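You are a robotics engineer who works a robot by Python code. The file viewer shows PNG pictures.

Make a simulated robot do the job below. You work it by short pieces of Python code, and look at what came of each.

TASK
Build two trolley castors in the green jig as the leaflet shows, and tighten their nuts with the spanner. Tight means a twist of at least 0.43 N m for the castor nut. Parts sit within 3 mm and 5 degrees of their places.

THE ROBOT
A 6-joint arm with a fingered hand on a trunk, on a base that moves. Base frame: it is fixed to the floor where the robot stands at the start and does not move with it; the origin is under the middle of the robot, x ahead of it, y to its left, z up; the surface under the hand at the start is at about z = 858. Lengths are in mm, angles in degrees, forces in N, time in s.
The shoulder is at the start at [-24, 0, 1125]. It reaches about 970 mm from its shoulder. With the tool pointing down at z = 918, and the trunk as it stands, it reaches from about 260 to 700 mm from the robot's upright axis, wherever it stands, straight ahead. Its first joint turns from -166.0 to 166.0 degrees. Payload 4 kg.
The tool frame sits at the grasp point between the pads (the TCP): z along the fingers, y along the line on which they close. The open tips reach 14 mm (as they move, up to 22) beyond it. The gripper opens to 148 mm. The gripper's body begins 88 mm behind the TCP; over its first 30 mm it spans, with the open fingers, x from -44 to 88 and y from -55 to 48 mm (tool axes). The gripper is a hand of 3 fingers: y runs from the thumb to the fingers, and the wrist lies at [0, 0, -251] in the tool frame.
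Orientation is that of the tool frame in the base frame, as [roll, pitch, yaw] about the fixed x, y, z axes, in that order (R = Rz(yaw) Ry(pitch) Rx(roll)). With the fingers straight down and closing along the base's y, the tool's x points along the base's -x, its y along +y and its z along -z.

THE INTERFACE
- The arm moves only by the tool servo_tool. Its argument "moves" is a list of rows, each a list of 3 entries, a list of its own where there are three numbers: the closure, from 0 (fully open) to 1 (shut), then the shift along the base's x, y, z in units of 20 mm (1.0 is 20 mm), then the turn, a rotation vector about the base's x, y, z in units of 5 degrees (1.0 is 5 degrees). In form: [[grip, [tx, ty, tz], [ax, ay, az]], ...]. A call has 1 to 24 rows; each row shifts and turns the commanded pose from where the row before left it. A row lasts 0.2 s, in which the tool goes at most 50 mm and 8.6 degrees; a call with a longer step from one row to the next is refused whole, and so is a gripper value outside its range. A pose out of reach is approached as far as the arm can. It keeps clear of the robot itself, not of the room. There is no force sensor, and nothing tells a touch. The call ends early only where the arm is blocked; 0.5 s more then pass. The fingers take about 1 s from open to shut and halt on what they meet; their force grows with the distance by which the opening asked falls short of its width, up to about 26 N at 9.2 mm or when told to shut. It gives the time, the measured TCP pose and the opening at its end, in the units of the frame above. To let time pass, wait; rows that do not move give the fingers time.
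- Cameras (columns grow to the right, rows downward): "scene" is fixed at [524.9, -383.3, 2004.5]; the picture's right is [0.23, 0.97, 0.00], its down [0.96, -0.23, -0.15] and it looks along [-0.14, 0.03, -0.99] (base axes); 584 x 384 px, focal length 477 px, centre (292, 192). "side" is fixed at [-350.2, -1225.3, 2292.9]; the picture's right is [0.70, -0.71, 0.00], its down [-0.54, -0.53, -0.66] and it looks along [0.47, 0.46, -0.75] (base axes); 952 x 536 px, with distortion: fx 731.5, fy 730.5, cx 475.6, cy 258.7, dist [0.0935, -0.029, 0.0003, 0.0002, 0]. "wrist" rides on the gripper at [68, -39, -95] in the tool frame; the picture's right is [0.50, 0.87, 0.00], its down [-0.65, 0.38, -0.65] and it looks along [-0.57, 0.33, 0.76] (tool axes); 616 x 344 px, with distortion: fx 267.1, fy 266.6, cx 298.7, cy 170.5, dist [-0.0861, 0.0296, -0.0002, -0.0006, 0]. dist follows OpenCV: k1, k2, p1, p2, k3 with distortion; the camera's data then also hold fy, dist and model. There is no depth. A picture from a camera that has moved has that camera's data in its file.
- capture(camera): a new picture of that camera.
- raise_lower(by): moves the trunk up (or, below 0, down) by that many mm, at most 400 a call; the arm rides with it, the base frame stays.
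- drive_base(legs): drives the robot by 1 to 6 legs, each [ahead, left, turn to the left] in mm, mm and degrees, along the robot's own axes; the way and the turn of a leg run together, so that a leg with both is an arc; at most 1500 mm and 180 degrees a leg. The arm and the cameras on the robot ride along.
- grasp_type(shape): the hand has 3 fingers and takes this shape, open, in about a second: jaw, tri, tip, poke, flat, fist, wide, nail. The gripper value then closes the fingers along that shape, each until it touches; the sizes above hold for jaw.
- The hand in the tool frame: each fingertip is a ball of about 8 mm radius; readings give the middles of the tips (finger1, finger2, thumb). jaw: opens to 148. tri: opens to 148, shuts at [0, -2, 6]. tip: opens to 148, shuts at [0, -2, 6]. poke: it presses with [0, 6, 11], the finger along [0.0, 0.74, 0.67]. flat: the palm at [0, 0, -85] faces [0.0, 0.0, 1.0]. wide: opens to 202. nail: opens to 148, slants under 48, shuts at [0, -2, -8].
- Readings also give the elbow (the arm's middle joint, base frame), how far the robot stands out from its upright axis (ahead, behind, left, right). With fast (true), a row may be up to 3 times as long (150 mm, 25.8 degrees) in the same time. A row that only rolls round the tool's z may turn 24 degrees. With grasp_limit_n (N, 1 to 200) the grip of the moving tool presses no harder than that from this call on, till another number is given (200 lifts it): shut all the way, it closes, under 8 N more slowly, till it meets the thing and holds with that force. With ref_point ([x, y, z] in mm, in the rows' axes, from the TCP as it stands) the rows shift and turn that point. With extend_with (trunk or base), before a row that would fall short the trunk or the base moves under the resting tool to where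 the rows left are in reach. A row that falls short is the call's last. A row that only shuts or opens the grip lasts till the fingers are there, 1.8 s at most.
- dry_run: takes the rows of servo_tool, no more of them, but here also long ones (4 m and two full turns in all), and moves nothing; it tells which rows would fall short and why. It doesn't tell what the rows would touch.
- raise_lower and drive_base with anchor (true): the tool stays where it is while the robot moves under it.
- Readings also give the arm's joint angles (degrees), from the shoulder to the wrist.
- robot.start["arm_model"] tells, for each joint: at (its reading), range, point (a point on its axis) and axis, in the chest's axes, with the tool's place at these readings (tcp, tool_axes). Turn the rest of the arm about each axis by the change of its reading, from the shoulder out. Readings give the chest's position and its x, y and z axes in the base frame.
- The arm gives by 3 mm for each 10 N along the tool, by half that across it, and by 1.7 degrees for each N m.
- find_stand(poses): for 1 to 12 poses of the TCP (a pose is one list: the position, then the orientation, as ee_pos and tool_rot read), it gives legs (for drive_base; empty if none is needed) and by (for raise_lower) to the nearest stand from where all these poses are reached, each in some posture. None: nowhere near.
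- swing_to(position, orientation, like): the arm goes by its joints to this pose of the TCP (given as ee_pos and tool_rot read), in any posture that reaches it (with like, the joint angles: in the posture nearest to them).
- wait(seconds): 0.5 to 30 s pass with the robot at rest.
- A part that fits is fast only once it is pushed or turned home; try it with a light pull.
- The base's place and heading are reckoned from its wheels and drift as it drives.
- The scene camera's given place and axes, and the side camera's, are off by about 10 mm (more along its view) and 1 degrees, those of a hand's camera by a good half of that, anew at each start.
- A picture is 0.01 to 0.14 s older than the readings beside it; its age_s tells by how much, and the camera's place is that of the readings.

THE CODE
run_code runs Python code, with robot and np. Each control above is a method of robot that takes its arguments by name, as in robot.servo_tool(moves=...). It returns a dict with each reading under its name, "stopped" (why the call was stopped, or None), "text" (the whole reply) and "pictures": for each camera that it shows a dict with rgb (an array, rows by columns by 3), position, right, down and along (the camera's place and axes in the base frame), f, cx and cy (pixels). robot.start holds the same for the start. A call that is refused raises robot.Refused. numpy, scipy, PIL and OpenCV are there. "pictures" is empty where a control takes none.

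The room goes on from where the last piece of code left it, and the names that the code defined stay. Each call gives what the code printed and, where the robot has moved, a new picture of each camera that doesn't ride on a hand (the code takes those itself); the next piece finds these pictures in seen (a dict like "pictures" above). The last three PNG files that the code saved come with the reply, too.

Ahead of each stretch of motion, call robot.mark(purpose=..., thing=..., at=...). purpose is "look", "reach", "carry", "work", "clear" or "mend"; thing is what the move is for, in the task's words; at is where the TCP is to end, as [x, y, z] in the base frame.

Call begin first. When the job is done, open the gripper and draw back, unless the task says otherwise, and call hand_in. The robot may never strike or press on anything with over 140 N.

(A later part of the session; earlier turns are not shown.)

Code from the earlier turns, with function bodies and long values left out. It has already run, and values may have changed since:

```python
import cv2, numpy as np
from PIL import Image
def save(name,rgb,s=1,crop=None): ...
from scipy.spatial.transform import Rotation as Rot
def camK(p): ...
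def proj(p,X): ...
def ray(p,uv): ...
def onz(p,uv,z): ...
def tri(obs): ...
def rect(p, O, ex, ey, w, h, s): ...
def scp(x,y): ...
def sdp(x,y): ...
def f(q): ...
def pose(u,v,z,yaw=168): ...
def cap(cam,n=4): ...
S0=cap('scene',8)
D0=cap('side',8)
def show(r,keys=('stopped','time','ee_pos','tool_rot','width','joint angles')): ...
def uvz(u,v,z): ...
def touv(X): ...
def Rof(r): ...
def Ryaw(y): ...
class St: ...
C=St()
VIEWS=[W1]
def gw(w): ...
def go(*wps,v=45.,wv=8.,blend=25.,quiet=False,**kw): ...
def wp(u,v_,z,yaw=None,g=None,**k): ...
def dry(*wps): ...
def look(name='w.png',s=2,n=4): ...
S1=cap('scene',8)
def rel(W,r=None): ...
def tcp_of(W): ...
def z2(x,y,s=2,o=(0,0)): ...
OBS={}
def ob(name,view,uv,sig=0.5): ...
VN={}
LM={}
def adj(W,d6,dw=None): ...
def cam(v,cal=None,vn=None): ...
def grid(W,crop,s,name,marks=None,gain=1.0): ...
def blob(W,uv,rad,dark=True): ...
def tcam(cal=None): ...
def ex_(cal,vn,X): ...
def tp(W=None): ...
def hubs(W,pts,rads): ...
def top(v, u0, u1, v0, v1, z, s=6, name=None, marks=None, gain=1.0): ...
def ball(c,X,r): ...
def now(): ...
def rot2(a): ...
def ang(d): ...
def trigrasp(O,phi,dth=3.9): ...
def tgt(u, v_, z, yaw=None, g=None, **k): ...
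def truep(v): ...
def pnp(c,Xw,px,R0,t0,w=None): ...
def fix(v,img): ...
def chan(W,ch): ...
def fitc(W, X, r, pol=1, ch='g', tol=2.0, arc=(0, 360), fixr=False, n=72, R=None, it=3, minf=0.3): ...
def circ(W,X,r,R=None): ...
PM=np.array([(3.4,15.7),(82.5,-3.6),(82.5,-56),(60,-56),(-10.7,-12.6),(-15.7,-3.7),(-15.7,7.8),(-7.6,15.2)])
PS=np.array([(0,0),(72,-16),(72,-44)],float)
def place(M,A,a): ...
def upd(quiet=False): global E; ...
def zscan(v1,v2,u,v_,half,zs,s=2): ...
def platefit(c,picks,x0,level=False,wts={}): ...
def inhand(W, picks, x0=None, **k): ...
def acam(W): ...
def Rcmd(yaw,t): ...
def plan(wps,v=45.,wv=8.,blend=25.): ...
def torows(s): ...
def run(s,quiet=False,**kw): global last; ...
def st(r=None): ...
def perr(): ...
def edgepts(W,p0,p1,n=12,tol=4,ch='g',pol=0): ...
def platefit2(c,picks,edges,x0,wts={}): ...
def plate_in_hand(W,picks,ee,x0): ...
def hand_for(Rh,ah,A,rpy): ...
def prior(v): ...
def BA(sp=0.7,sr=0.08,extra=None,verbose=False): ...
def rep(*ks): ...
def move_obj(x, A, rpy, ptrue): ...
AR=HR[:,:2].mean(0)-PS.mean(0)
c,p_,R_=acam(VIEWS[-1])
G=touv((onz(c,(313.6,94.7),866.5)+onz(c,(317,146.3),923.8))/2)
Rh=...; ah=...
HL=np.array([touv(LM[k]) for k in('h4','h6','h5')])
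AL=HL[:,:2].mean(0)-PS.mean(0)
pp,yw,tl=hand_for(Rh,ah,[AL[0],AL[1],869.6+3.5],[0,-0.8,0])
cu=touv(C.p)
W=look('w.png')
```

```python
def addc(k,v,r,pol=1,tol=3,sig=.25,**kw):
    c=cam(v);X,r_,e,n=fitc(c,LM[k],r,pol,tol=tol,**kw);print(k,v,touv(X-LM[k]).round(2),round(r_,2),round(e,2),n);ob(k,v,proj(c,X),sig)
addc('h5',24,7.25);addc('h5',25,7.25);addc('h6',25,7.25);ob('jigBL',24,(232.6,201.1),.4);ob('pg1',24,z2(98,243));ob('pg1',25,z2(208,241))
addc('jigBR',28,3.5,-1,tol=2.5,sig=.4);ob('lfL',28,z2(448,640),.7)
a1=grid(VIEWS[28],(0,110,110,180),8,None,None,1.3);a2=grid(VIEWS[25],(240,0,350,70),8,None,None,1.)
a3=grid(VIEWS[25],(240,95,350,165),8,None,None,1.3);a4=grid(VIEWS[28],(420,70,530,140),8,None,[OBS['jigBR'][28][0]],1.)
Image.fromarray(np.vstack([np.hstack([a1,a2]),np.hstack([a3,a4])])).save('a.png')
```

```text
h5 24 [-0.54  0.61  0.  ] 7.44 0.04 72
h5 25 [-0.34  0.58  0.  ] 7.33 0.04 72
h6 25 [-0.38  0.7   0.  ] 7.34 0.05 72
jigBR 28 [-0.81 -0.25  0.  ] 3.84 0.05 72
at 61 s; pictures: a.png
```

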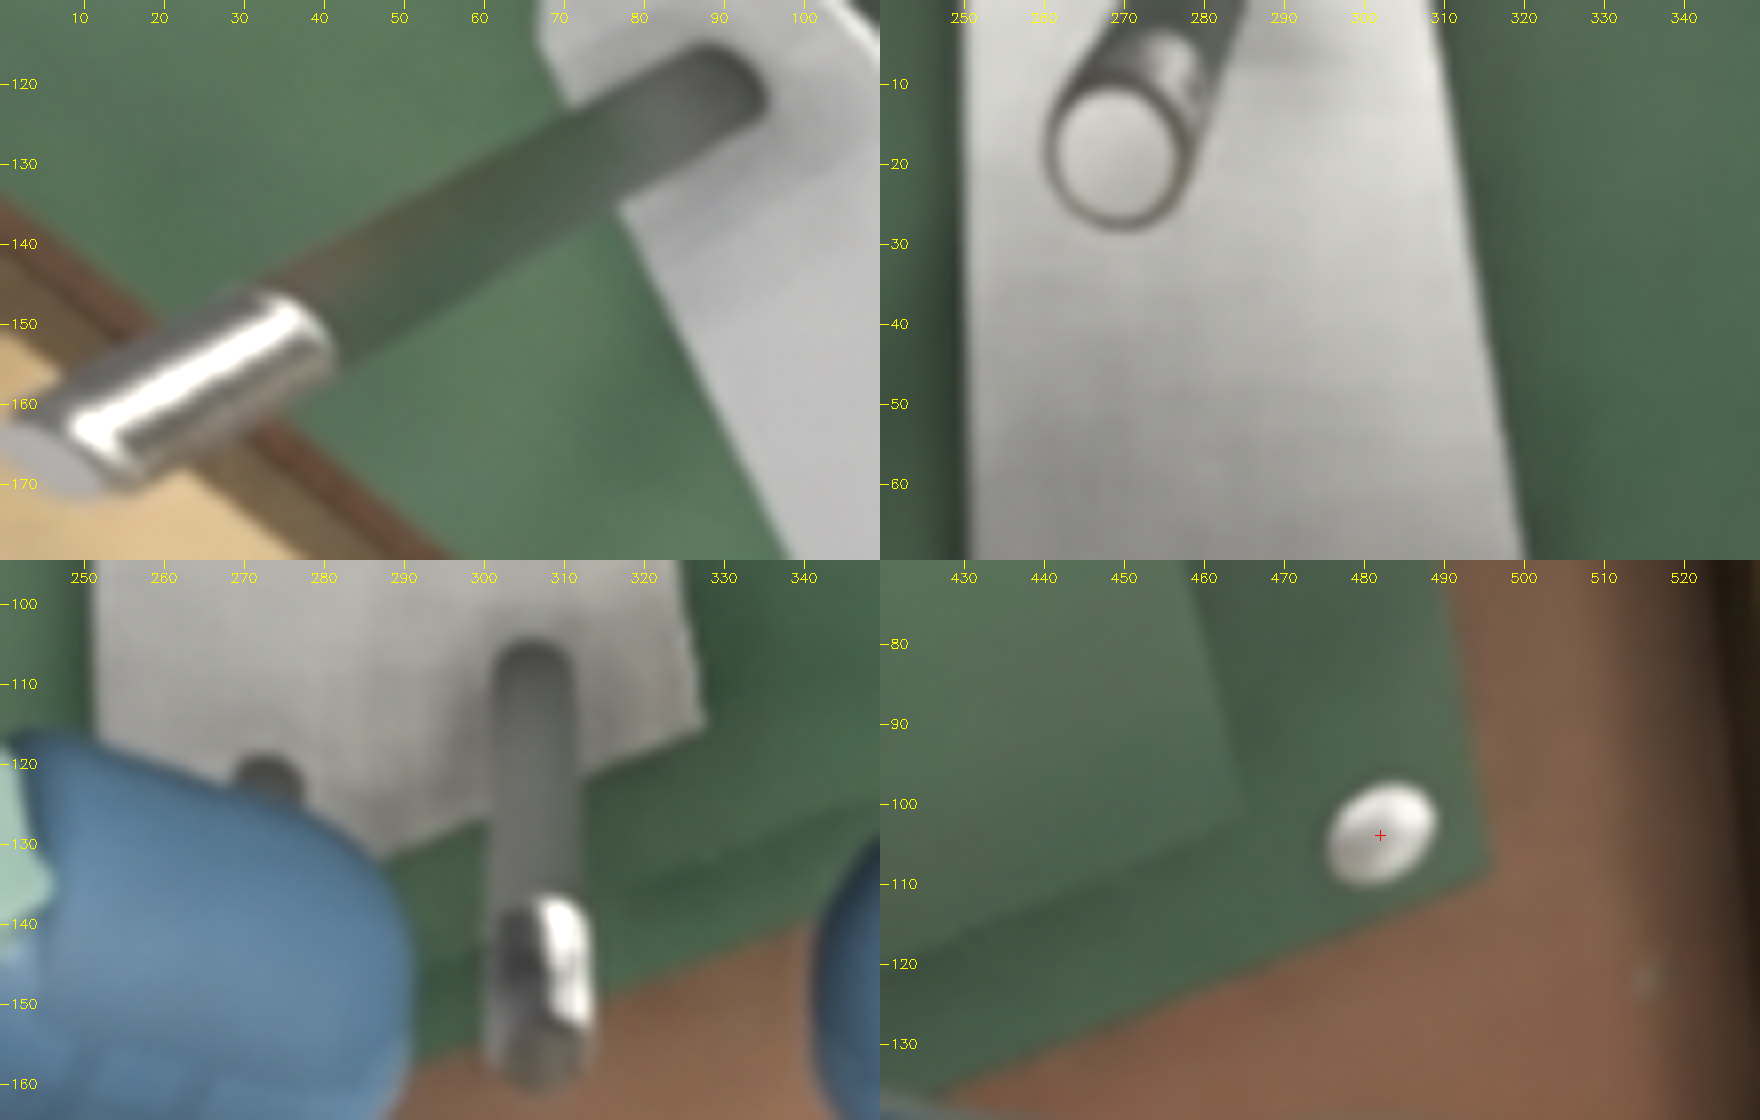

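```python
ob('RaT',28,(5.5,167),.7);ob('RaT',25,(269,19.2),.3)
BA();rep('h1','h4','h5','h6','jigBR','RaT','lfL');print(touv(VN[28][:3]),touv(prior(28)[:3]))
print(touv(onz(cam(28),(89.5,120.3),873.5)))
W=VIEWS[25];xR=platefit2(cam(25),dict(aT=(269,19.2),lT=(307.2,157.5),lB=(306,108.5),sB=(273.2,122.7),pc1=(327.8,115.5)),{(0,1):edgepts(W,(309,4),(326.5,108)),(3,4):edgepts(W,(250.2,4),(251.3,110))},[457,-290,874,0,0,0])
W=VIEWS[28];x=platefit2(cam(28),dict(lT=(307.7,208.6),sT=(251.7,212.2),lB=(315.6,135.7)),{(0,1):edgepts(W,(317.7,4),(342,125)),(3,4):edgepts(W,(233,4),(241.3,115))},[457,-141,890,0,-1,0])
R=Rot.from_euler('xyz',x[3:],degrees=True);heads=R.apply(np.c_[PS,[-9,-9,-9]])+x[:3]
HL=np.array([touv(LM[k]) for k in('h4','h6','h5')]);print((HL-heads).round(2));AL=HL[:,:2].mean(0)-PS.mean(0)
q,yw,tl=move_obj(x,[AL[0],AL[1],869.6+3.5],[0,-.7,0],touv(truep(28)[0]));print(q,yw,tl,touv(C.p))
```

```text
he [-6.71  0.19  1.91 -0.35 -0.17 -0.94] sd [0.42 1.07 1.42 0.11 0.13 0.09] rms 0.65
h1 [ 457.   -290.99  870.01] {'S': 0.0, 'D': 0.0}
h4 [ 456.83 -141.37  869.83] {'S': 0.1, 'D': 0.1, 0: 0.0}
h5 [ 528.62 -184.82  869.26] {'S': 0.1, 'D': 0.1, 0: 0.2, 'W0': 1.0, 23: 0.1, 24: 0.1, 25: 0.1}
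h6 [ 528.64 -157.04  869.3 ] {'S': 0.1, 'D': 0.1, 0: 0.1, 'W0': 0.3, 23: 0.2, 25: 0.1}
jigBR [568.17 -64.36 859.02] {'S': 0.3, 'D': 0.2, 0: 0.2, 'W0': 0.1, 28: 0.3}
RaT [ 456.34 -289.64  931.16] {28: 0.4, 25: 0.3}
lfL [ 739.29 -410.14  854.36] {'S': 0.0, 'D': 0.3, 0: 0.9, 2: 0.3, 3: 0.2, 8: 0.3, 13: 0.6, 9: 0.3, 28: 0.3}
[0.05862066 0.23952544 0.43826777] [-0.10432581  0.31365024  0.48665814]
[ 456.37170922 -291.08957361  873.5       ]
plate A [ 456.31 -289.6   873.51] rpy [ 0.16 -0.03 -0.22] res 1.3 sd [0.3  0.25 0.59 0.23 0.29 0.19]
plate A [ 456.14 -139.48  891.29] rpy [ 0.54 -0.37 -0.76] res 0.3 sd [0.21 0.21 0.33 0.24 0.35 0.23]
[[  0.63  -1.97 -12.46]
 [  0.66  -0.69 -13.3 ]
 [  1.01  -0.47 -13.08]]
[ 527.53232947 -156.5115212   900.60484892] 108.28831186691167 [-1.80273771  7.44228494] [ 526.92602283 -156.11667824  918.2354744 ]
at 61 s; pictures: none, as the robot has not moved
```

```python
go(wp(q[0],q[1],q[2]+8,yw,t=tl,v=5,b=1),wp(q[0],q[1],q[2]-1,v=2.5))
W=look('w.png');upd();v=len(VIEWS)-1
grid(W,(235,110,350,225),10,'b.png',None,1.3)
D=cap('side',6);O=place(PM,AL,0)
top(fix('D',D),430,570,-220,-100,873.3,6,'a.png',marks=[O]+[np.r_[s,4] for s in place(PS,AL,0)])
```

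```text
t63.0 uvz [ 527.7 -156.2  900.7] err [0.1 0.3 1.1] yaw 108.3 rerr [ 0.18  0.16 -0.15] w 6.8 J6 -19.8 tips [[8.1, 4.3, -9.3], [-7.7, 4.6, -10.0], [-0.2, -10.1, -9.5]]
view 29
true [ 528.55 -156.01  899.81] E [1.02 0.5  0.2 ] cam-ee [ 1.8  0.4 -1.8] rot [ 0.18  0.18 -0.13]
at 63 s; pictures: scene, side, w.png, b.png, a.png
```

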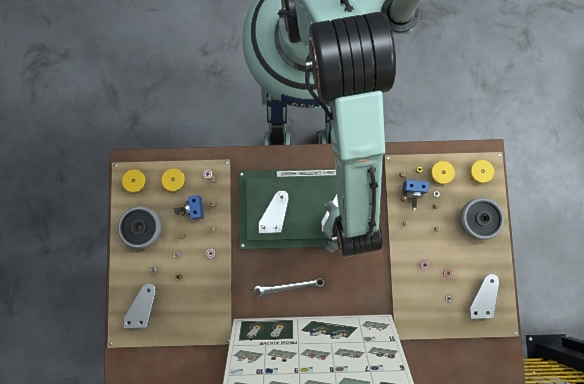

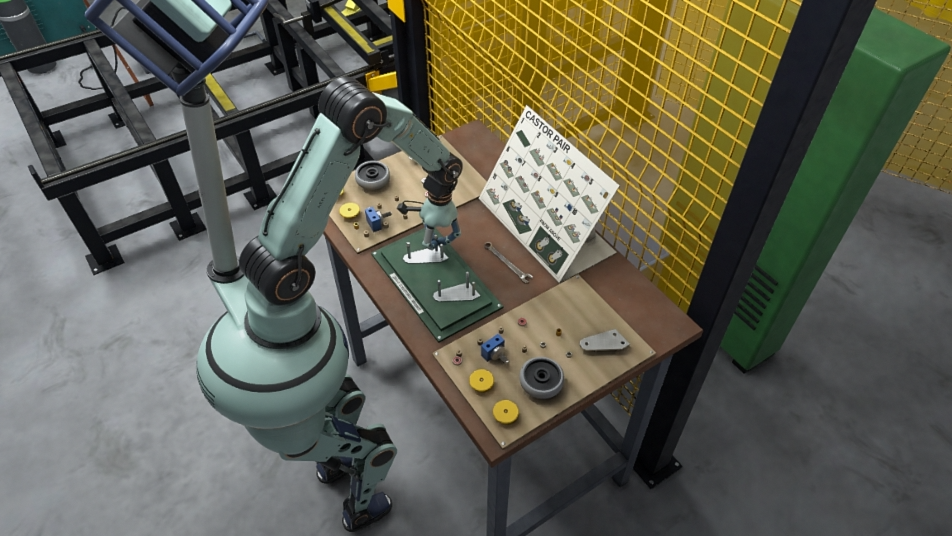

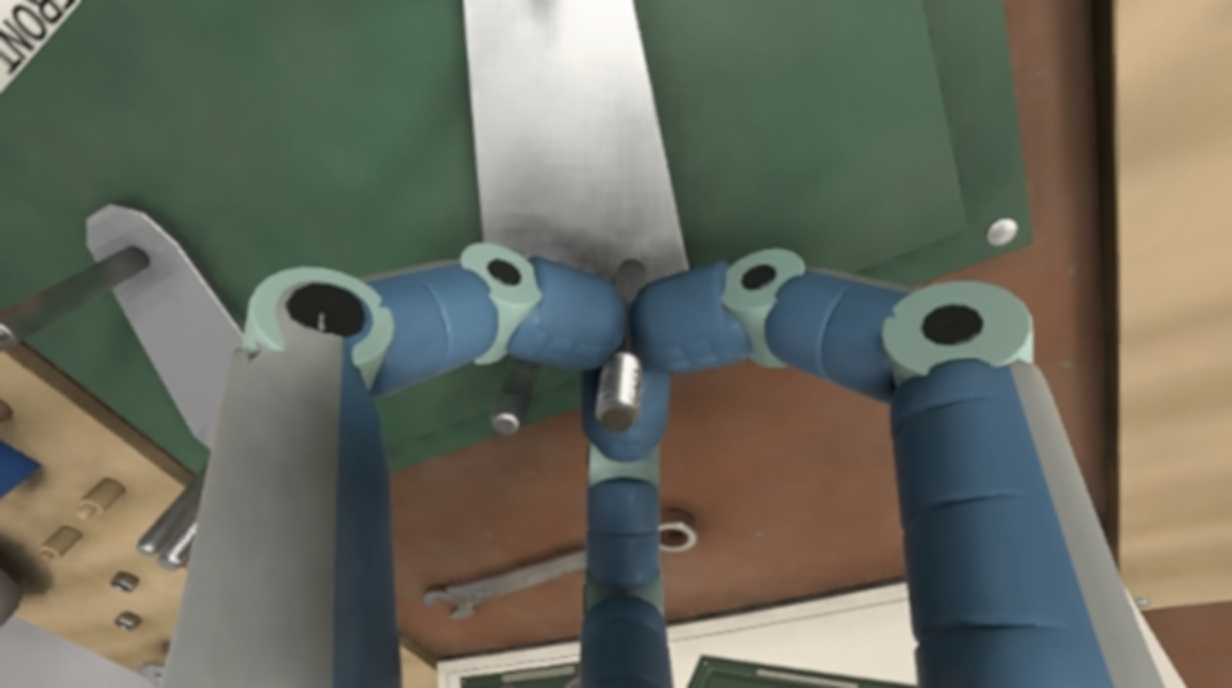

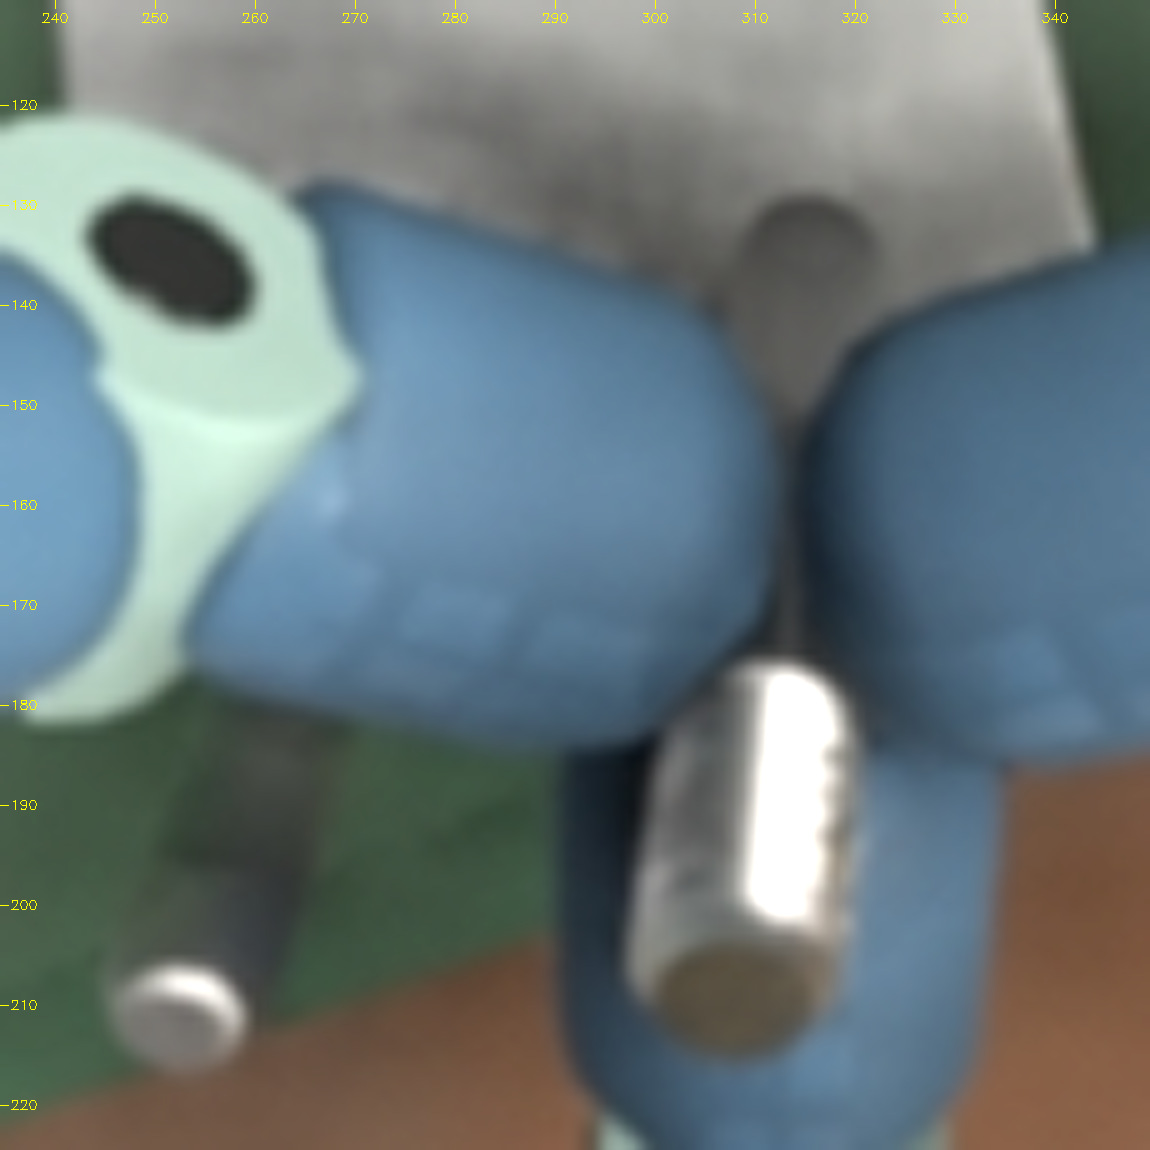

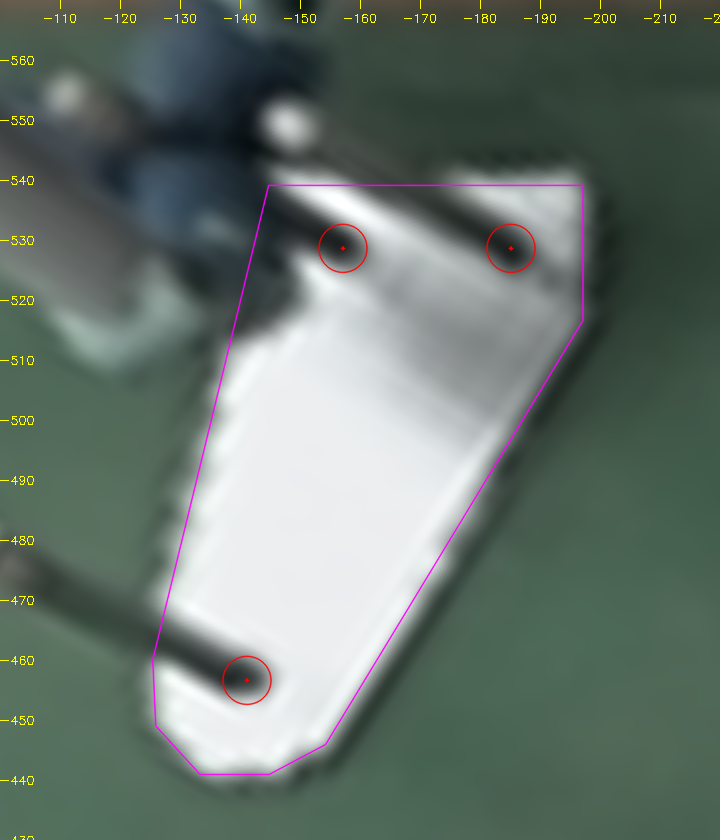

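```python
robot.mark(purpose='clear',thing='fork plate (left)',at=list(uvz(500,-140,962)))
cu=touv(C.p)
go(dict(g=gw(26)),quiet=True)
go(wp(cu[0],cu[1],935,v=15,b=8),wp(500,-138,964,100,t=(0,0),v=20))
W=look('w.png');upd()
a=top(fix('S',S1),350,790,-40,260,862,3);b=top(fix('S',S0),350,790,-705,-405,862,3)
Image.fromarray(np.hstack([a,b])).save('a.png')
a=top(fix('D',D0),350,790,-40,260,862,3);b=top(fix('D',D0),350,790,-705,-405,862,3)
Image.fromarray(np.hstack([a,b])).save('b.png')
```

```text
t65.7 uvz [ 499.2 -138.8  963.2] err [-0.8 -0.8 -0.8] yaw 100.0 rerr [-0.22  0.02 -0.1 ] w 24.9 J6 -7.9 tips [[17.3, 9.5, -8.3], [-17.9, 9.9, -8.5], [-0.9, -21.1, -7.4]]
view 30
true [ 500.13 -138.66  962.67] E [ 0.13 -0.66 -1.33] cam-ee [ 1.8  0.4 -1.1] rot [-0.05  0.01 -0.07]
at 66 s; pictures: scene, side, w.png, a.png, b.png
```

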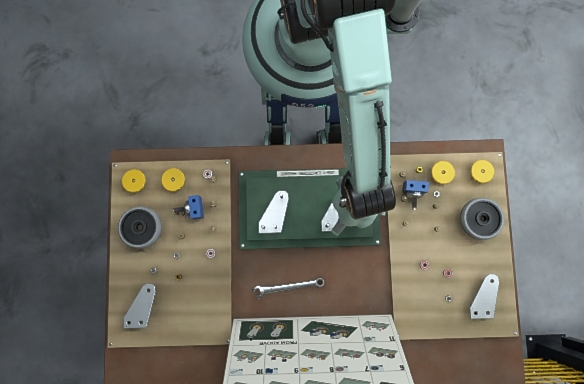

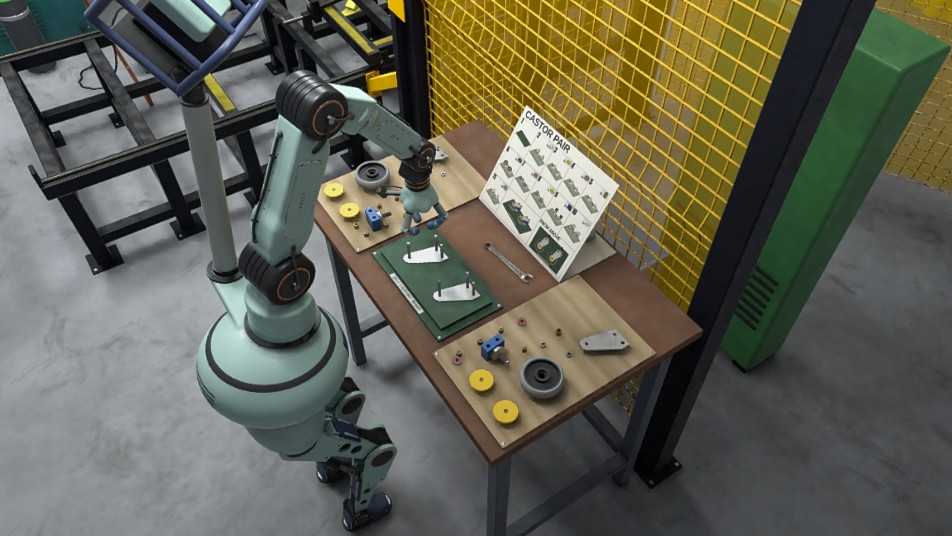

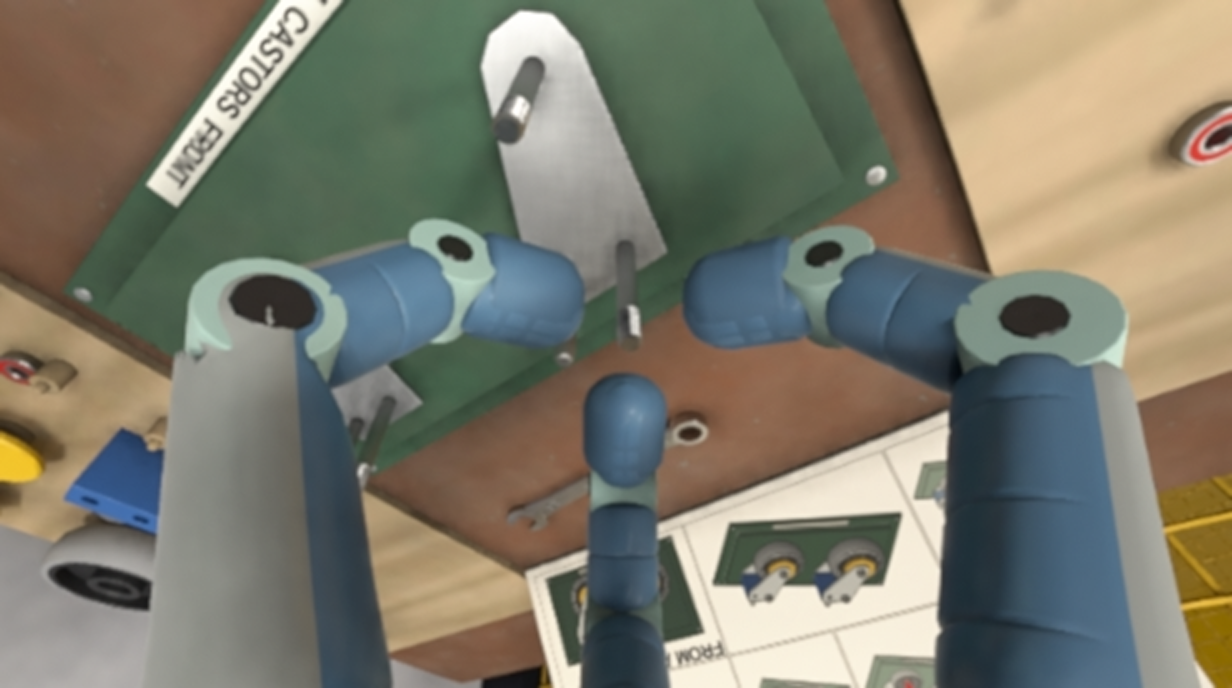

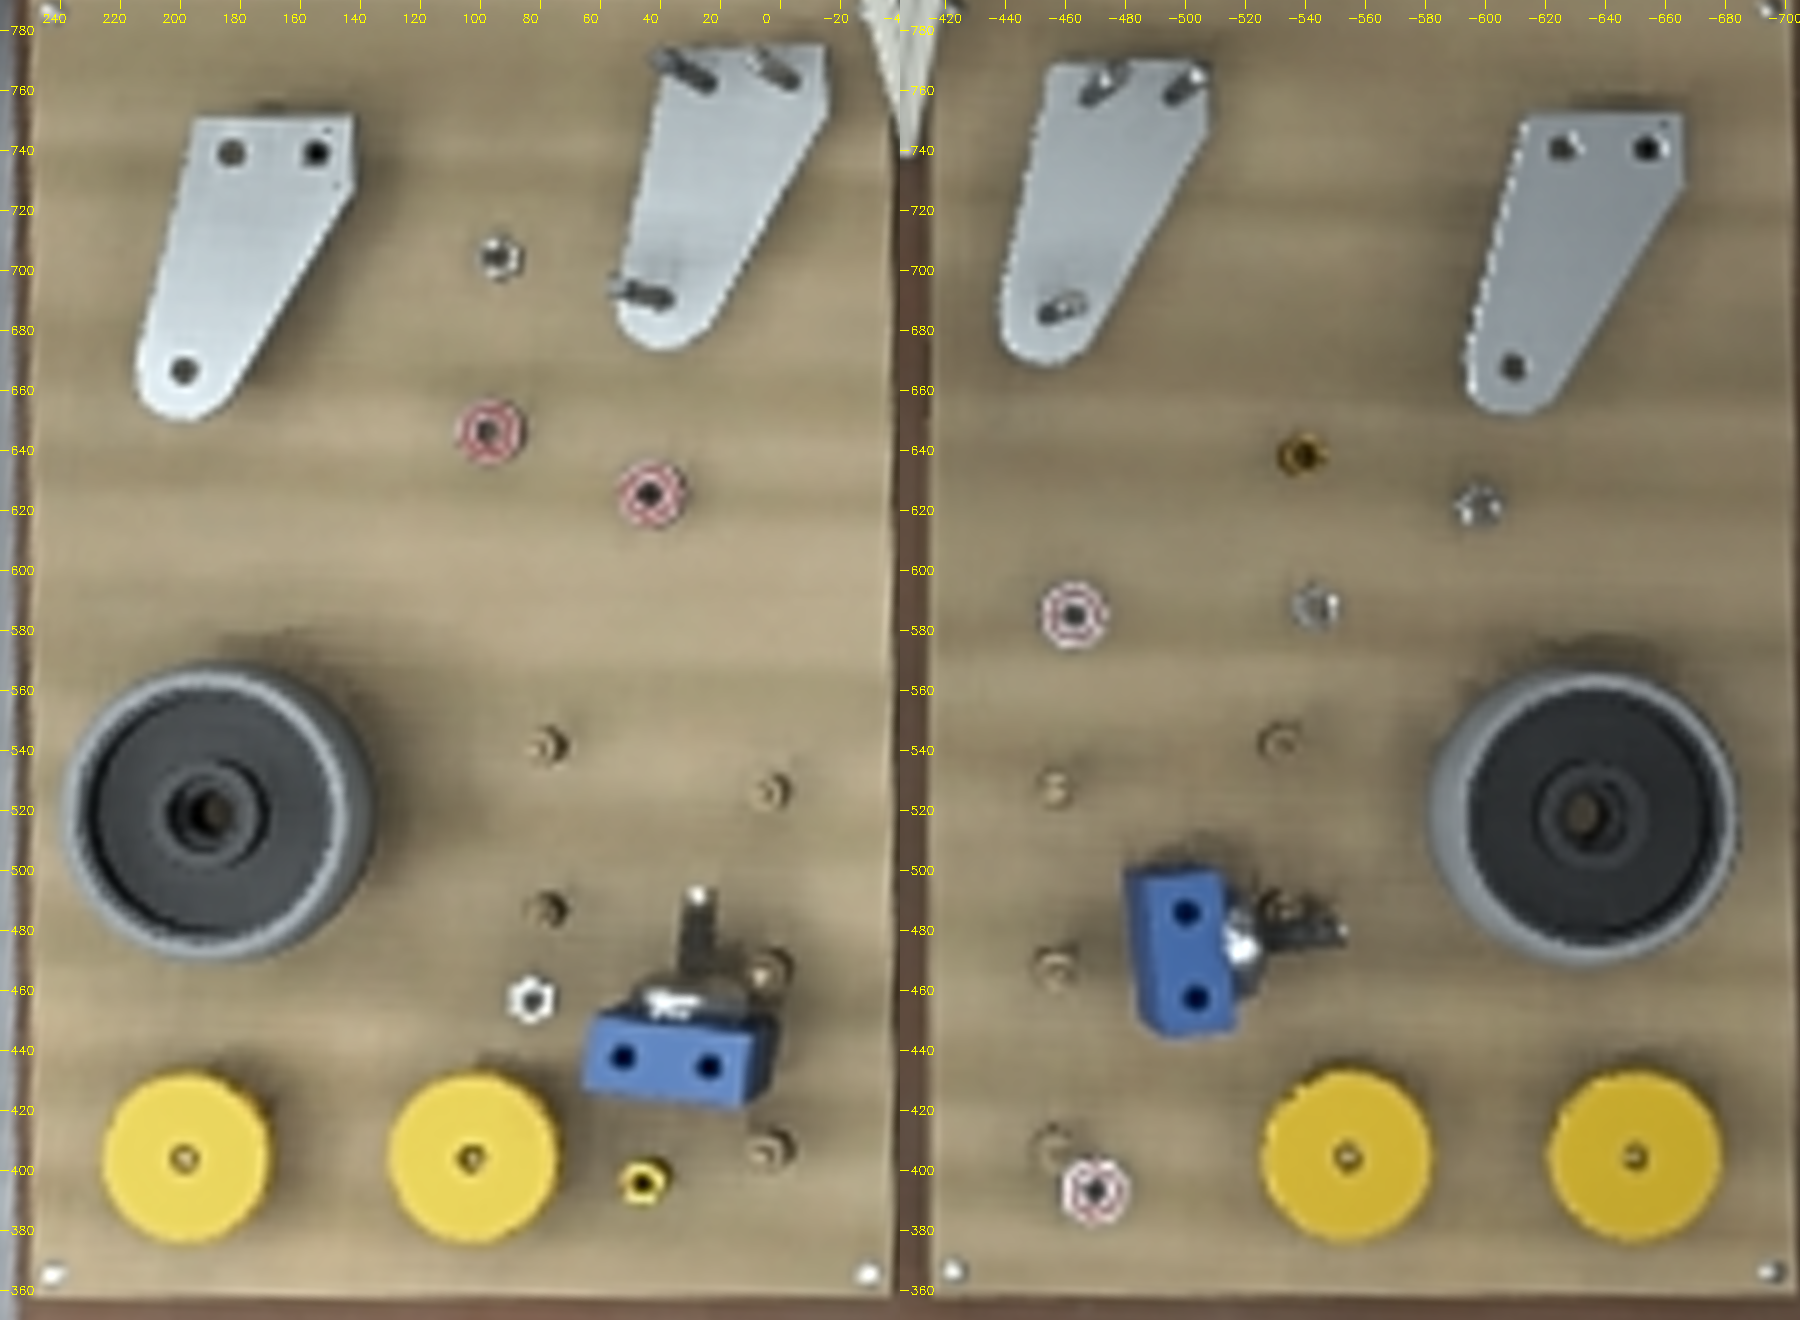

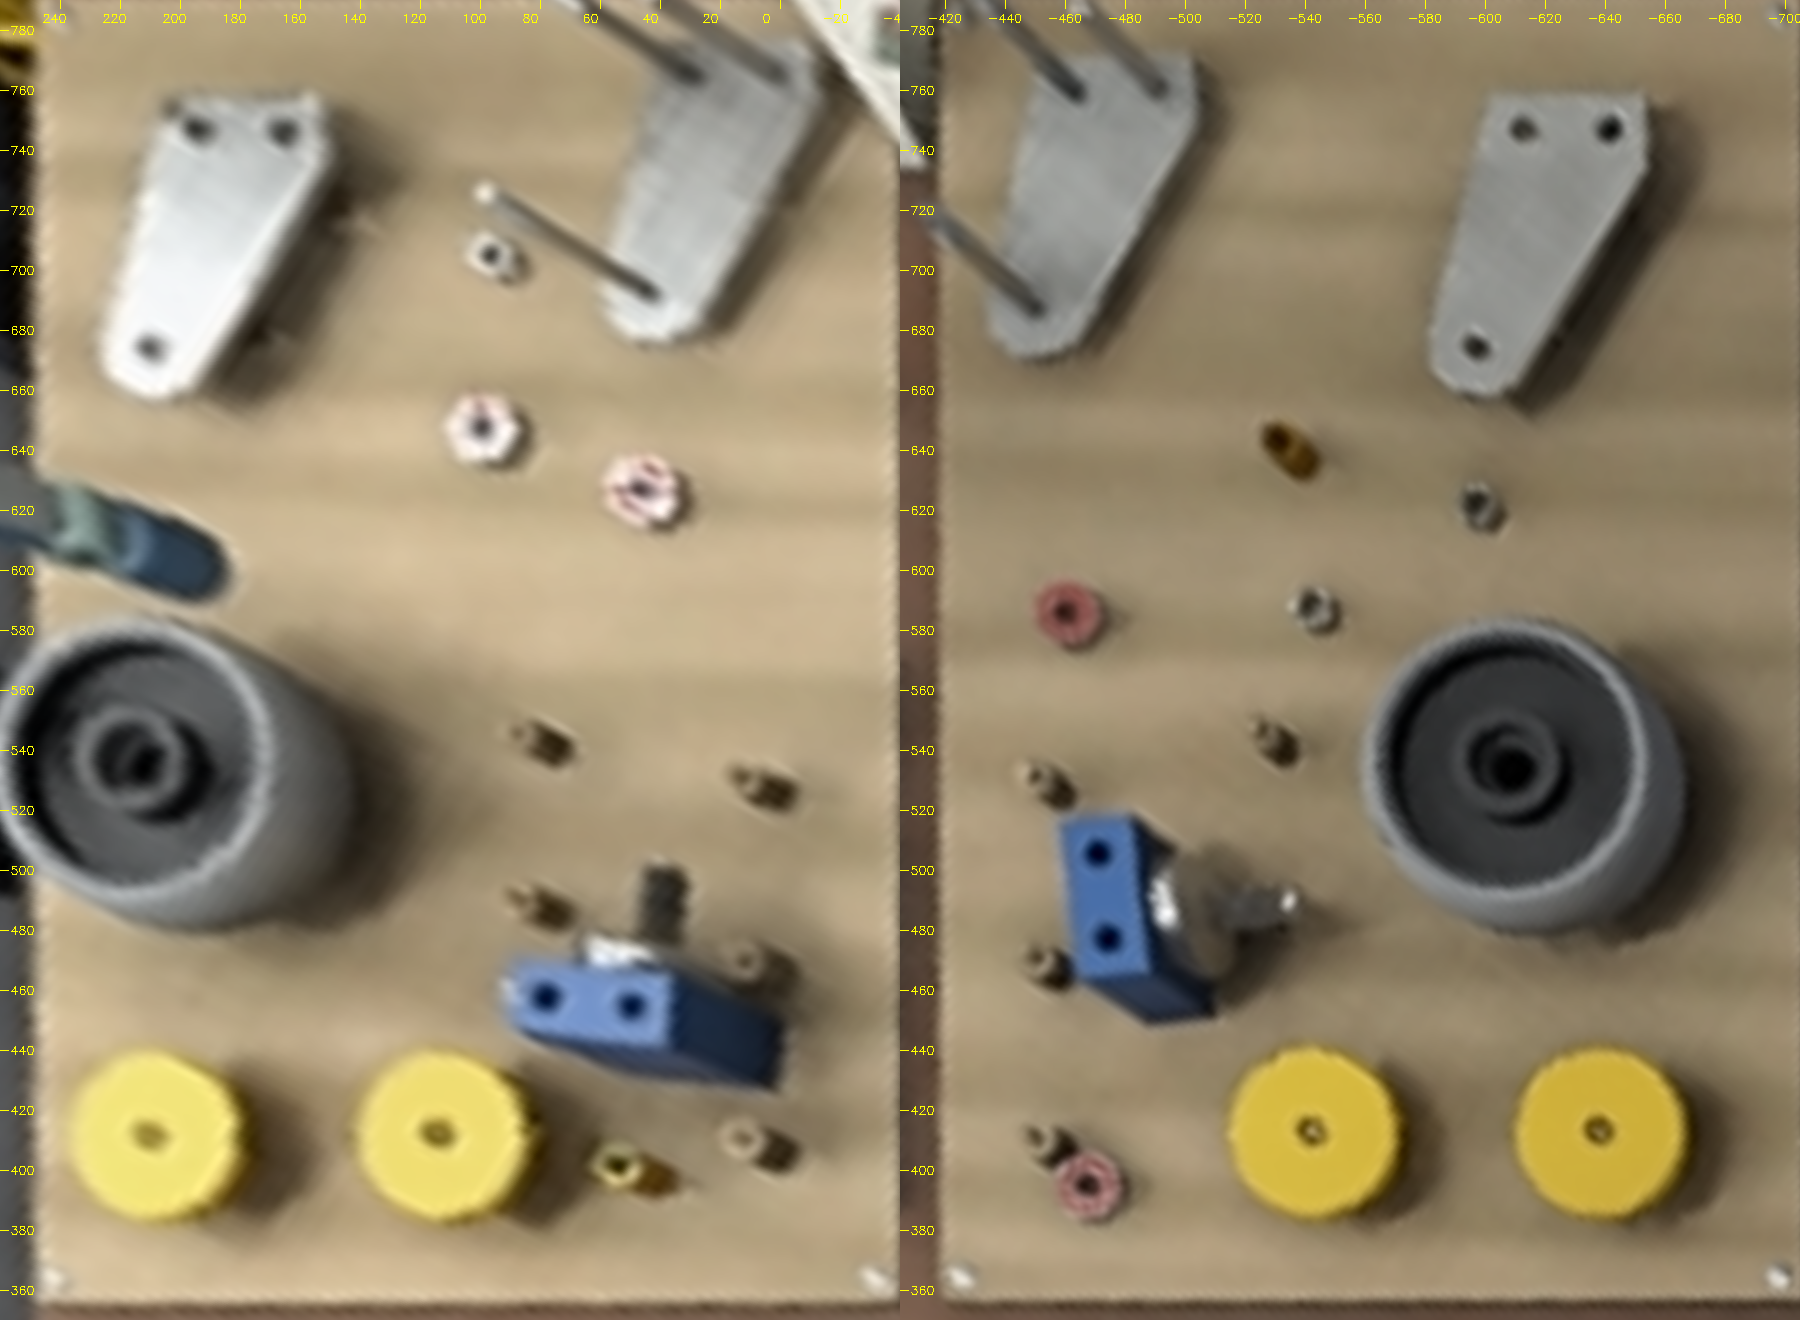

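```python
for v,h1,h2 in ((2,((230,297),(1039,317)),((413,229),(879,217))),(3,((313,307),(962,324)),((495,268),(797,249))),(8,((427,337),(860,348)),((569,295),(726,273))),(4,((207,296),(1083,315)),((394,222),(920,205))),(25,((269,301),(1034,316)),((452,246),(823,254))),(23,((327,310),(964,323)),((506,273),(767,275)))):
    print(v,VIEWS[v]['r']['shape'],VIEWS[v]['r']['width'],hubs(VIEWS[v],[z2(*q) for q in h1],[(26,18)]*2),hubs(VIEWS[v],[z2(*q) for q in h2],[(13,10)]*2))
FK={'jaw':([0,30,60,78,148],[[8,6,27,-8,48,-33],[22,4,39,-11,58,-38],[38,5.5,53,-12,66,-42],[47,6,58,-14,68,-44],[82,6,79,-17,68,-47]]),
    'nail':([0,26,48,72,148],[[8,-8,29,-17,54,-40],[21,-8,42,-17,64,-42],[32,-8,53,-17,72,-44],[43,5.5,56,-13,70,-44],[82,6,79,-17,68,-47]])}
def fingerpts(shape,w):
    ws,T_=FK[shape];q=[np.interp(w,ws,[t[i] for t in T_]) for i in range(6)]
    P_=np.array([q[:2],q[2:4],q[4:6],[38,-95]]);o=[]
    for i in range(3):
        for t in np.linspace(0,1,6)[:-1]: o.append(np.r_[P_[i]*(1-t)+P_[i+1]*t,9.5 if(i==0 and t<.3) else 10.5])
    return np.array(o)
OB={}
def cyl(n,u,v_,r,zt,zb=850):OB[n]=('c',u,v_,r,zb,zt)
def box(n,u,v_,hu,hv,a,zt,zb=850):OB[n]=('b',u,v_,hu,hv,a,zb,zt)
for n,q in dict(bL1=(625,43),bL2=(646,97),bR1=(585,-462),bR2=(393,-470)).items():cyl(n,*q,11,865)
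for n,q in dict(nL1=(704,93),nL2=(457,83),nR1=(587,-543),nR2=(621,-597)).items():cyl(n,*q,7.5,865)
cyl('spL',396,45,6.5,873);cyl('spR',638,-537,6.5,873)
for i,q in enumerate([(406,3,7),(466,3,7),(526,3,6),(486,77,5.5),(541,77,5.5),(406,-454,7),(467,-454,7),(527,-455,6),(487,-529,5.5),(541,-529,5.5)]):cyl('peg%d'%i,*q,873);cyl('pin%d'%i,q[0],q[1],3,879)
for n,q in dict(y3=(404,101),y4=(404,195),y2=(405,-550),y1=(405,-644)).items():cyl(n,*q,28,877,872);cyl(n+'p',*q,7,877)
cyl('whL',519,183,48,896);cyl('whR',519,-623,48,896)
box('blL',436,32,12,26,-5,899);box('blLs',470,28,22,5,-5,884,872);box('blLf',453,30,6,17,-5,896)
box('blR',472,-493,26,12,5,899);box('blRs',478,-527,5,22,5,884,872);box('blRf',474,-510,17,6,5,896)
box('cpL',700,180,52,28,-15,879);box('cpR',700,-620,52,28,-15,879)
for s,A0 in(('R',AR),('L',AL)):
    for n,q,zt in zip('als',PS,(931,931,921.5)):cyl(s+n,*(A0+q),4,zt)
def dist(o,X):
    if o[0]=='c':
        dr=np.linalg.norm(X[:,:2]-o[1:3],axis=1)-o[3];dz=np.maximum(o[4]-X[:,2],X[:,2]-o[5])
        d=np.c_[dr,dz]
    else:
        q=np.abs((X[:,:2]-o[1:3])@rot2(o[5]))-o[3:5];d=np.c_[q,np.maximum(o[6]-X[:,2],X[:,2]-o[7])]
    return np.linalg.norm(np.maximum(d,0),axis=1)+np.minimum(d.max(1),0)
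def clear(p,yaw,shape,w,skip=(),lift=(0,5,10,20,35)):
    f=fingerpts(shape,w);X=[];R=[]
    for az in(yaw-18.25,yaw-138.25,yaw+101.75):
        d=rot2(az)[:,0]
        for h in lift: X.append(np.c_[p[0]+f[:,0]*d[0],p[1]+f[:,0]*d[1],p[2]-f[:,1]+h]);R.append(f[:,2])
    d=rot2(yaw+41.75)[:,0];X.append([[p[0]+80*d[0],p[1]+80*d[1],p[2]+102]]);R.append([18])
    X=np.vstack(X);R=np.concatenate(R)
    return min(((dist(o,X)-R).min(),n) for n,o in OB.items() if n not in skip)
def scan(p,shape,w,skip=(),ys=range(40,161,10)):
    print(p,[(y,round(float(c[0]),1),c[1]) for y in ys for c in [clear(p,y,shape,w,skip)]])
scan((404,101,880),'jaw',74,('y3','y3p'));scan((405,-550,880),'jaw',74,('y2','y2p'));scan((*AR,885),'jaw',70,('Ra',));scan((*AL,885),'jaw',70,('La',))
```

```text
2 jaw 64.4 [array([  9.5, -63.3, -45.1]), array([  9.5, -60. , -44.1])] [array([  9.5, -49.1, -16.2]), array([  9.5, -52.5, -12.1])]
3 jaw 37.1 [array([  9.5, -54.8, -41.3]), array([  9.5, -52.3, -41. ])] [array([  9.5, -34. , -16.3]), array([  9.5, -38.2, -11.4])]
8 jaw 0.0 [array([  9.5, -40.3, -38.1]), array([  9.5, -39.8, -39.4])] [array([  9.5, -19.9, -14.2]), array([  9.5, -25. , -10.4])]
4 jaw 77.9 [array([  9.5, -65.3, -46.4]), array([  9.5, -63.7, -45.9])] [array([  9.5, -52.2, -16.8]), array([  9.5, -58.8, -13.2])]
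25 nail 25.8 [array([  9.5, -59.5, -43.2]), array([  9.5, -59.6, -43.5])] [array([  9.5, -42.2, -16. ]), array([  9.5, -41.5, -15.5])]
23 nail 7.6 [array([  9.5, -53.1, -40.8]), array([  9.5, -52.7, -41. ])] [array([  9.5, -32.1, -16.3]), array([  9.5, -31.6, -15.2])]
(404, 101, 880) [(40, -4.3, 'spL'), (50, -1.5, 'spL'), (60, -1.6, 'blL'), (70, -10.2, 'blL'), (80, -15.9, 'blL'), (90, -9.9, 'blL'), (100, -2.9, 'blL'), (110, 1.6, 'nL2'), (120, 0.3, 'nL2'), (130, 1.9, 'nL2'), (140, 5.1, 'spL'), (150, -1.3, 'spL'), (160, -4.3, 'spL')]
(405, -550, 880) [(40, 0.9, 'blRf'), (50, -6.0, 'blRf'), (60, -6.8, 'blR'), (70, -5.2, 'blR'), (80, 2.9, 'blR'), (90, 11.9, 'blR'), (100, 17.9, 'whR'), (110, 16.5, 'bR2'), (120, 15.5, 'blRs'), (130, 8.3, 'blRs'), (140, 5.6, 'blRs'), (150, 5.8, 'blRs'), (160, 0.9, 'blRf')]
(np.float64(456.86207696279916), np.float64(-290.8370680830448), 885) [(40, 27.0, 'Rl'), (50, 37.0, 'Rl'), (60, 45.6, 'Rl'), (70, 36.1, 'Rs'), (80, 25.0, 'Rs'), (90, 14.4, 'Rs'), (100, 6.3, 'Rs'), (110, 4.8, 'Rs'), (120, -4.8, 'Rl'), (130, -6.0, 'Rl'), (140, 4.2, 'Rl'), (150, 15.8, 'Rl'), (160, 27.0, 'Rl')]
(np.float64(456.69682451462313), np.float64(-141.0784423044037), 885) [(40, 27.0, 'Ll'), (50, 37.0, 'Ll'), (60, 45.6, 'Ll'), (70, 36.1, 'Ls'), (80, 25.0, 'Ls'), (90, 14.4, 'Ls'), (100, 6.3, 'Ls'), (110, 4.8, 'Ls'), (120, -4.8, 'Ll'), (130, -6.0, 'Ll'), (140, 4.2, 'Ll'), (150, 15.8, 'Ll'), (160, 27.0, 'Ll')]
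at 66 s; pictures: none, as the robot has not moved
```

```python
robot.mark(purpose='reach',thing='yellow guard (left, lower)',at=list(uvz(404,101,880)))
last=robot.grasp_type(shape='jaw');C.g=0.
go(tgt(410,85,955,133,gw(74),b=25),tgt(404,101,912,137,v=20))
W=look('w.png');upd()
```

```text
t68.7 uvz [405.3 101.6 911.3] err [ 1.4 -0.1 -2. ] yaw 137.0 rerr [ 0.2  -0.24  0.1 ] w 68.6 J6 -1.8 tips [[35.1, 20.6, 5.9], [-34.8, 18.8, 5.4], [-0.1, -43.7, 6.2]]
view 31
true [405.2  102.02 911.24] E [ 1.33  0.36 -2.09] cam-ee [-0.2  0.9 -0.1] rot [ 0.14 -0.06  0.05]
at 69 s; pictures: scene, side, w.png
```

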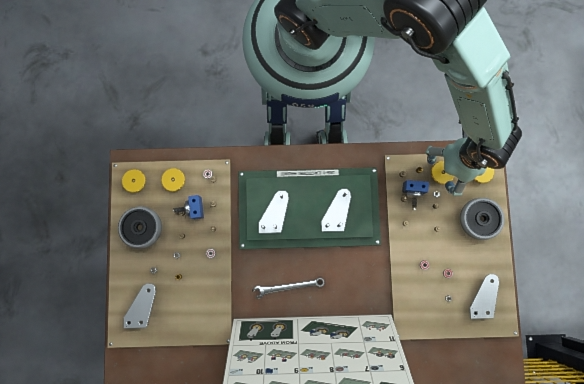

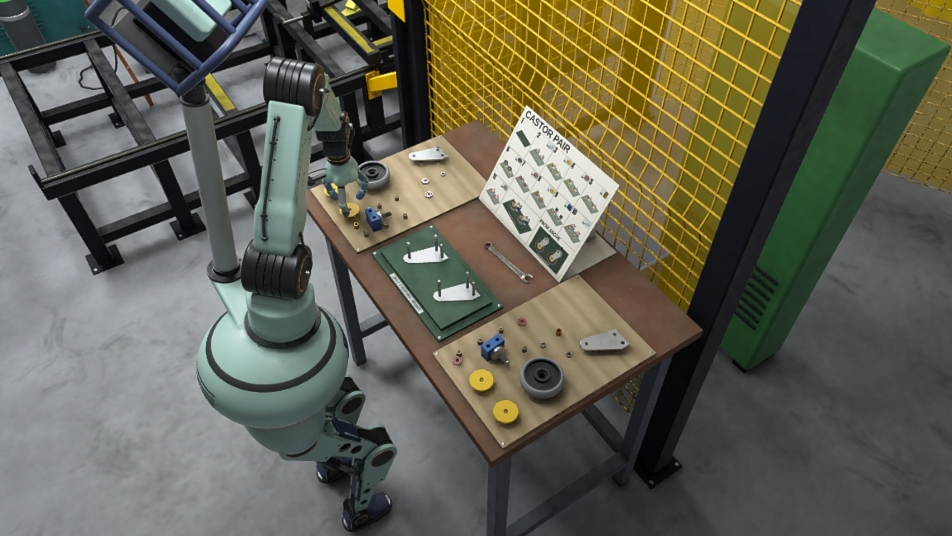

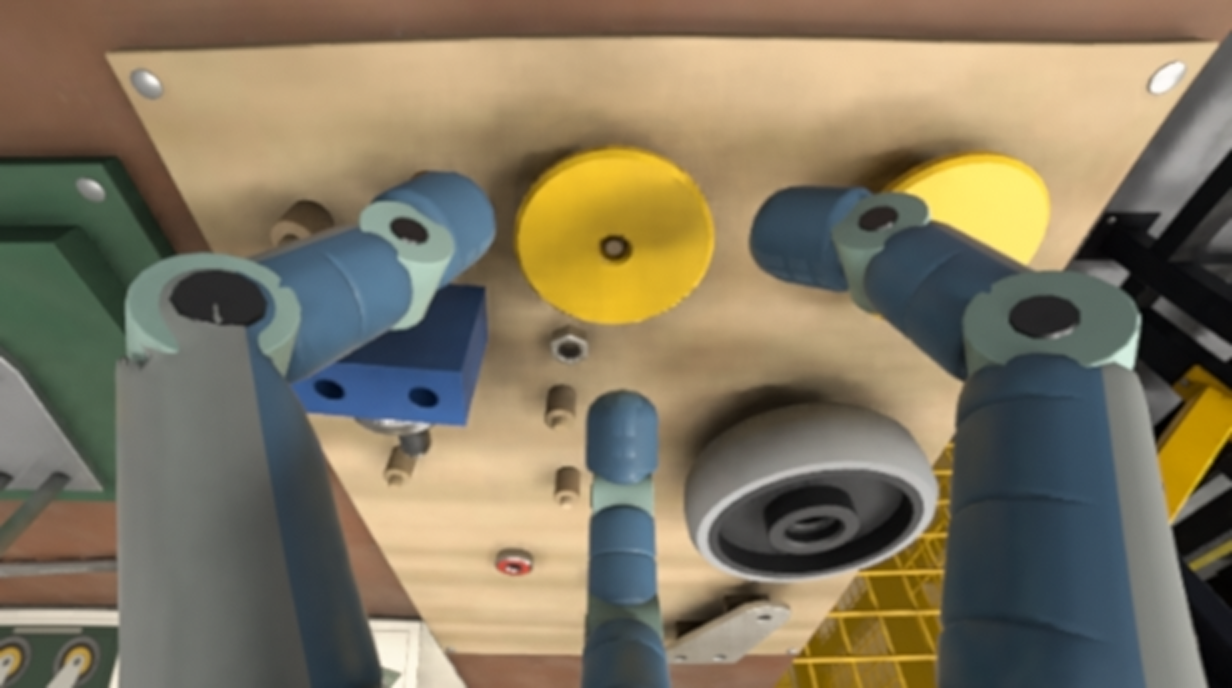

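```python
v=31
ob('trLn',v,blob(VIEWS[v],z2(146,83),(10,9),False));ob('tr4',v,z2(1166,77));ob('jigTR',v,z2(90,189));ob('bL1',v,z2(514,567),.8);ob('cpL',v,z2(765,617),.8)
c=cam(v);X=uvz(404,101,876.5)
a=fitc(c,X,28,-1,'y',tol=4,arc=(-80,80));print('far rim',touv(a[0]).round(2),a[1:])
h=fitc(c,X,4.5,1,'y',tol=1.5);print('hole',touv(h[0]).round(2),h[1:])
for vv in('S','D'):
    cc=fix(vv,S1 if vv=='S' else D0)
    for k in('y3','y4'):
        q=fitc(cc,LM[k],28,-1,'y',tol=5,arc=(0,360) if vv=='S' else (-30,150),fixr=vv=='D');print(vv,k,touv(q[0]).round(2),np.round(q[1:],2));ob(k,vv,proj(cc,q[0]),.3)
ob('y3',v,proj(c,h[0]),.3)
BA();rep('y3','y4','trLn','tr4','jigTR');print(touv(VN[v][:3]),touv(prior(v)[:3]))
c=cam(v);X=LM['y3']
a=fitc(c,X,28,-1,'y',tol=3,arc=(-100,100));print('far rim',touv(a[0]).round(2),a[1:])
h=fitc(c,X,4.5,1,'y',tol=1.5);print('hole',touv(h[0]).round(2),h[1:])
grid(VIEWS[v],(250,65,365,190),7,'a.png',[circ(c,a[0],a[1])[::2],circ(c,a[0]-[0,0,3],a[1])[1::2],circ(c,h[0],h[1])[::4]])
```

```text
far rim [405.98  99.47 876.5 ] (np.float64(27.341280973362625), 0.08327942692965529, 32)
hole [406.25  99.59 876.5 ] (np.float64(4.009769970815034), 0.14437013671025056, 72)
S y3 [407.05  97.04 878.15] [27.93  0.14 72.  ]
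S y4 [407.31 190.71 879.47] [27.89  0.12 72.  ]
D y3 [406.14  96.64 878.15] [28.    0.27 36.  ]
D y4 [405.46 190.05 879.47] [28.    0.22 36.  ]
he [-6.8   0.37  1.78 -0.35 -0.16 -0.94] sd [0.37 1.07 1.39 0.11 0.11 0.07] rms 0.55
y3 [406.7   98.35 877.74] {'D': 0.3, 0: 0.3, 'W0': 0.4, 'S': 0.4, 31: 0.7}
y4 [406.48 191.38 879.17] {'S': 0.3, 'D': 0.3, 0: 0.3, 'W0': 0.3}
trLn [364.12 -26.65 856.8 ] {'D': 0.5, 0: 0.5, 31: 0.2}
tr4 [365.   243.36 859.68] {'S': 0.4, 'D': 0.4, 'W0': 0.3, 31: 0.7}
jigTR [394.95 -64.1  858.72] {'D': 0.3, 0: 0.1, 31: 0.1}
[ 0.70206734 -1.10904221  0.95414135] [ 0.11319363 -0.44940847  0.06065877]
far rim [406.86  98.28 877.74] (np.float64(27.379404528291182), 0.07271542542684983, 40)
hole [407.17  98.41 877.74] (np.float64(4.026716954966972), 0.15862103445628817, 72)
at 69 s; pictures: a.png
```

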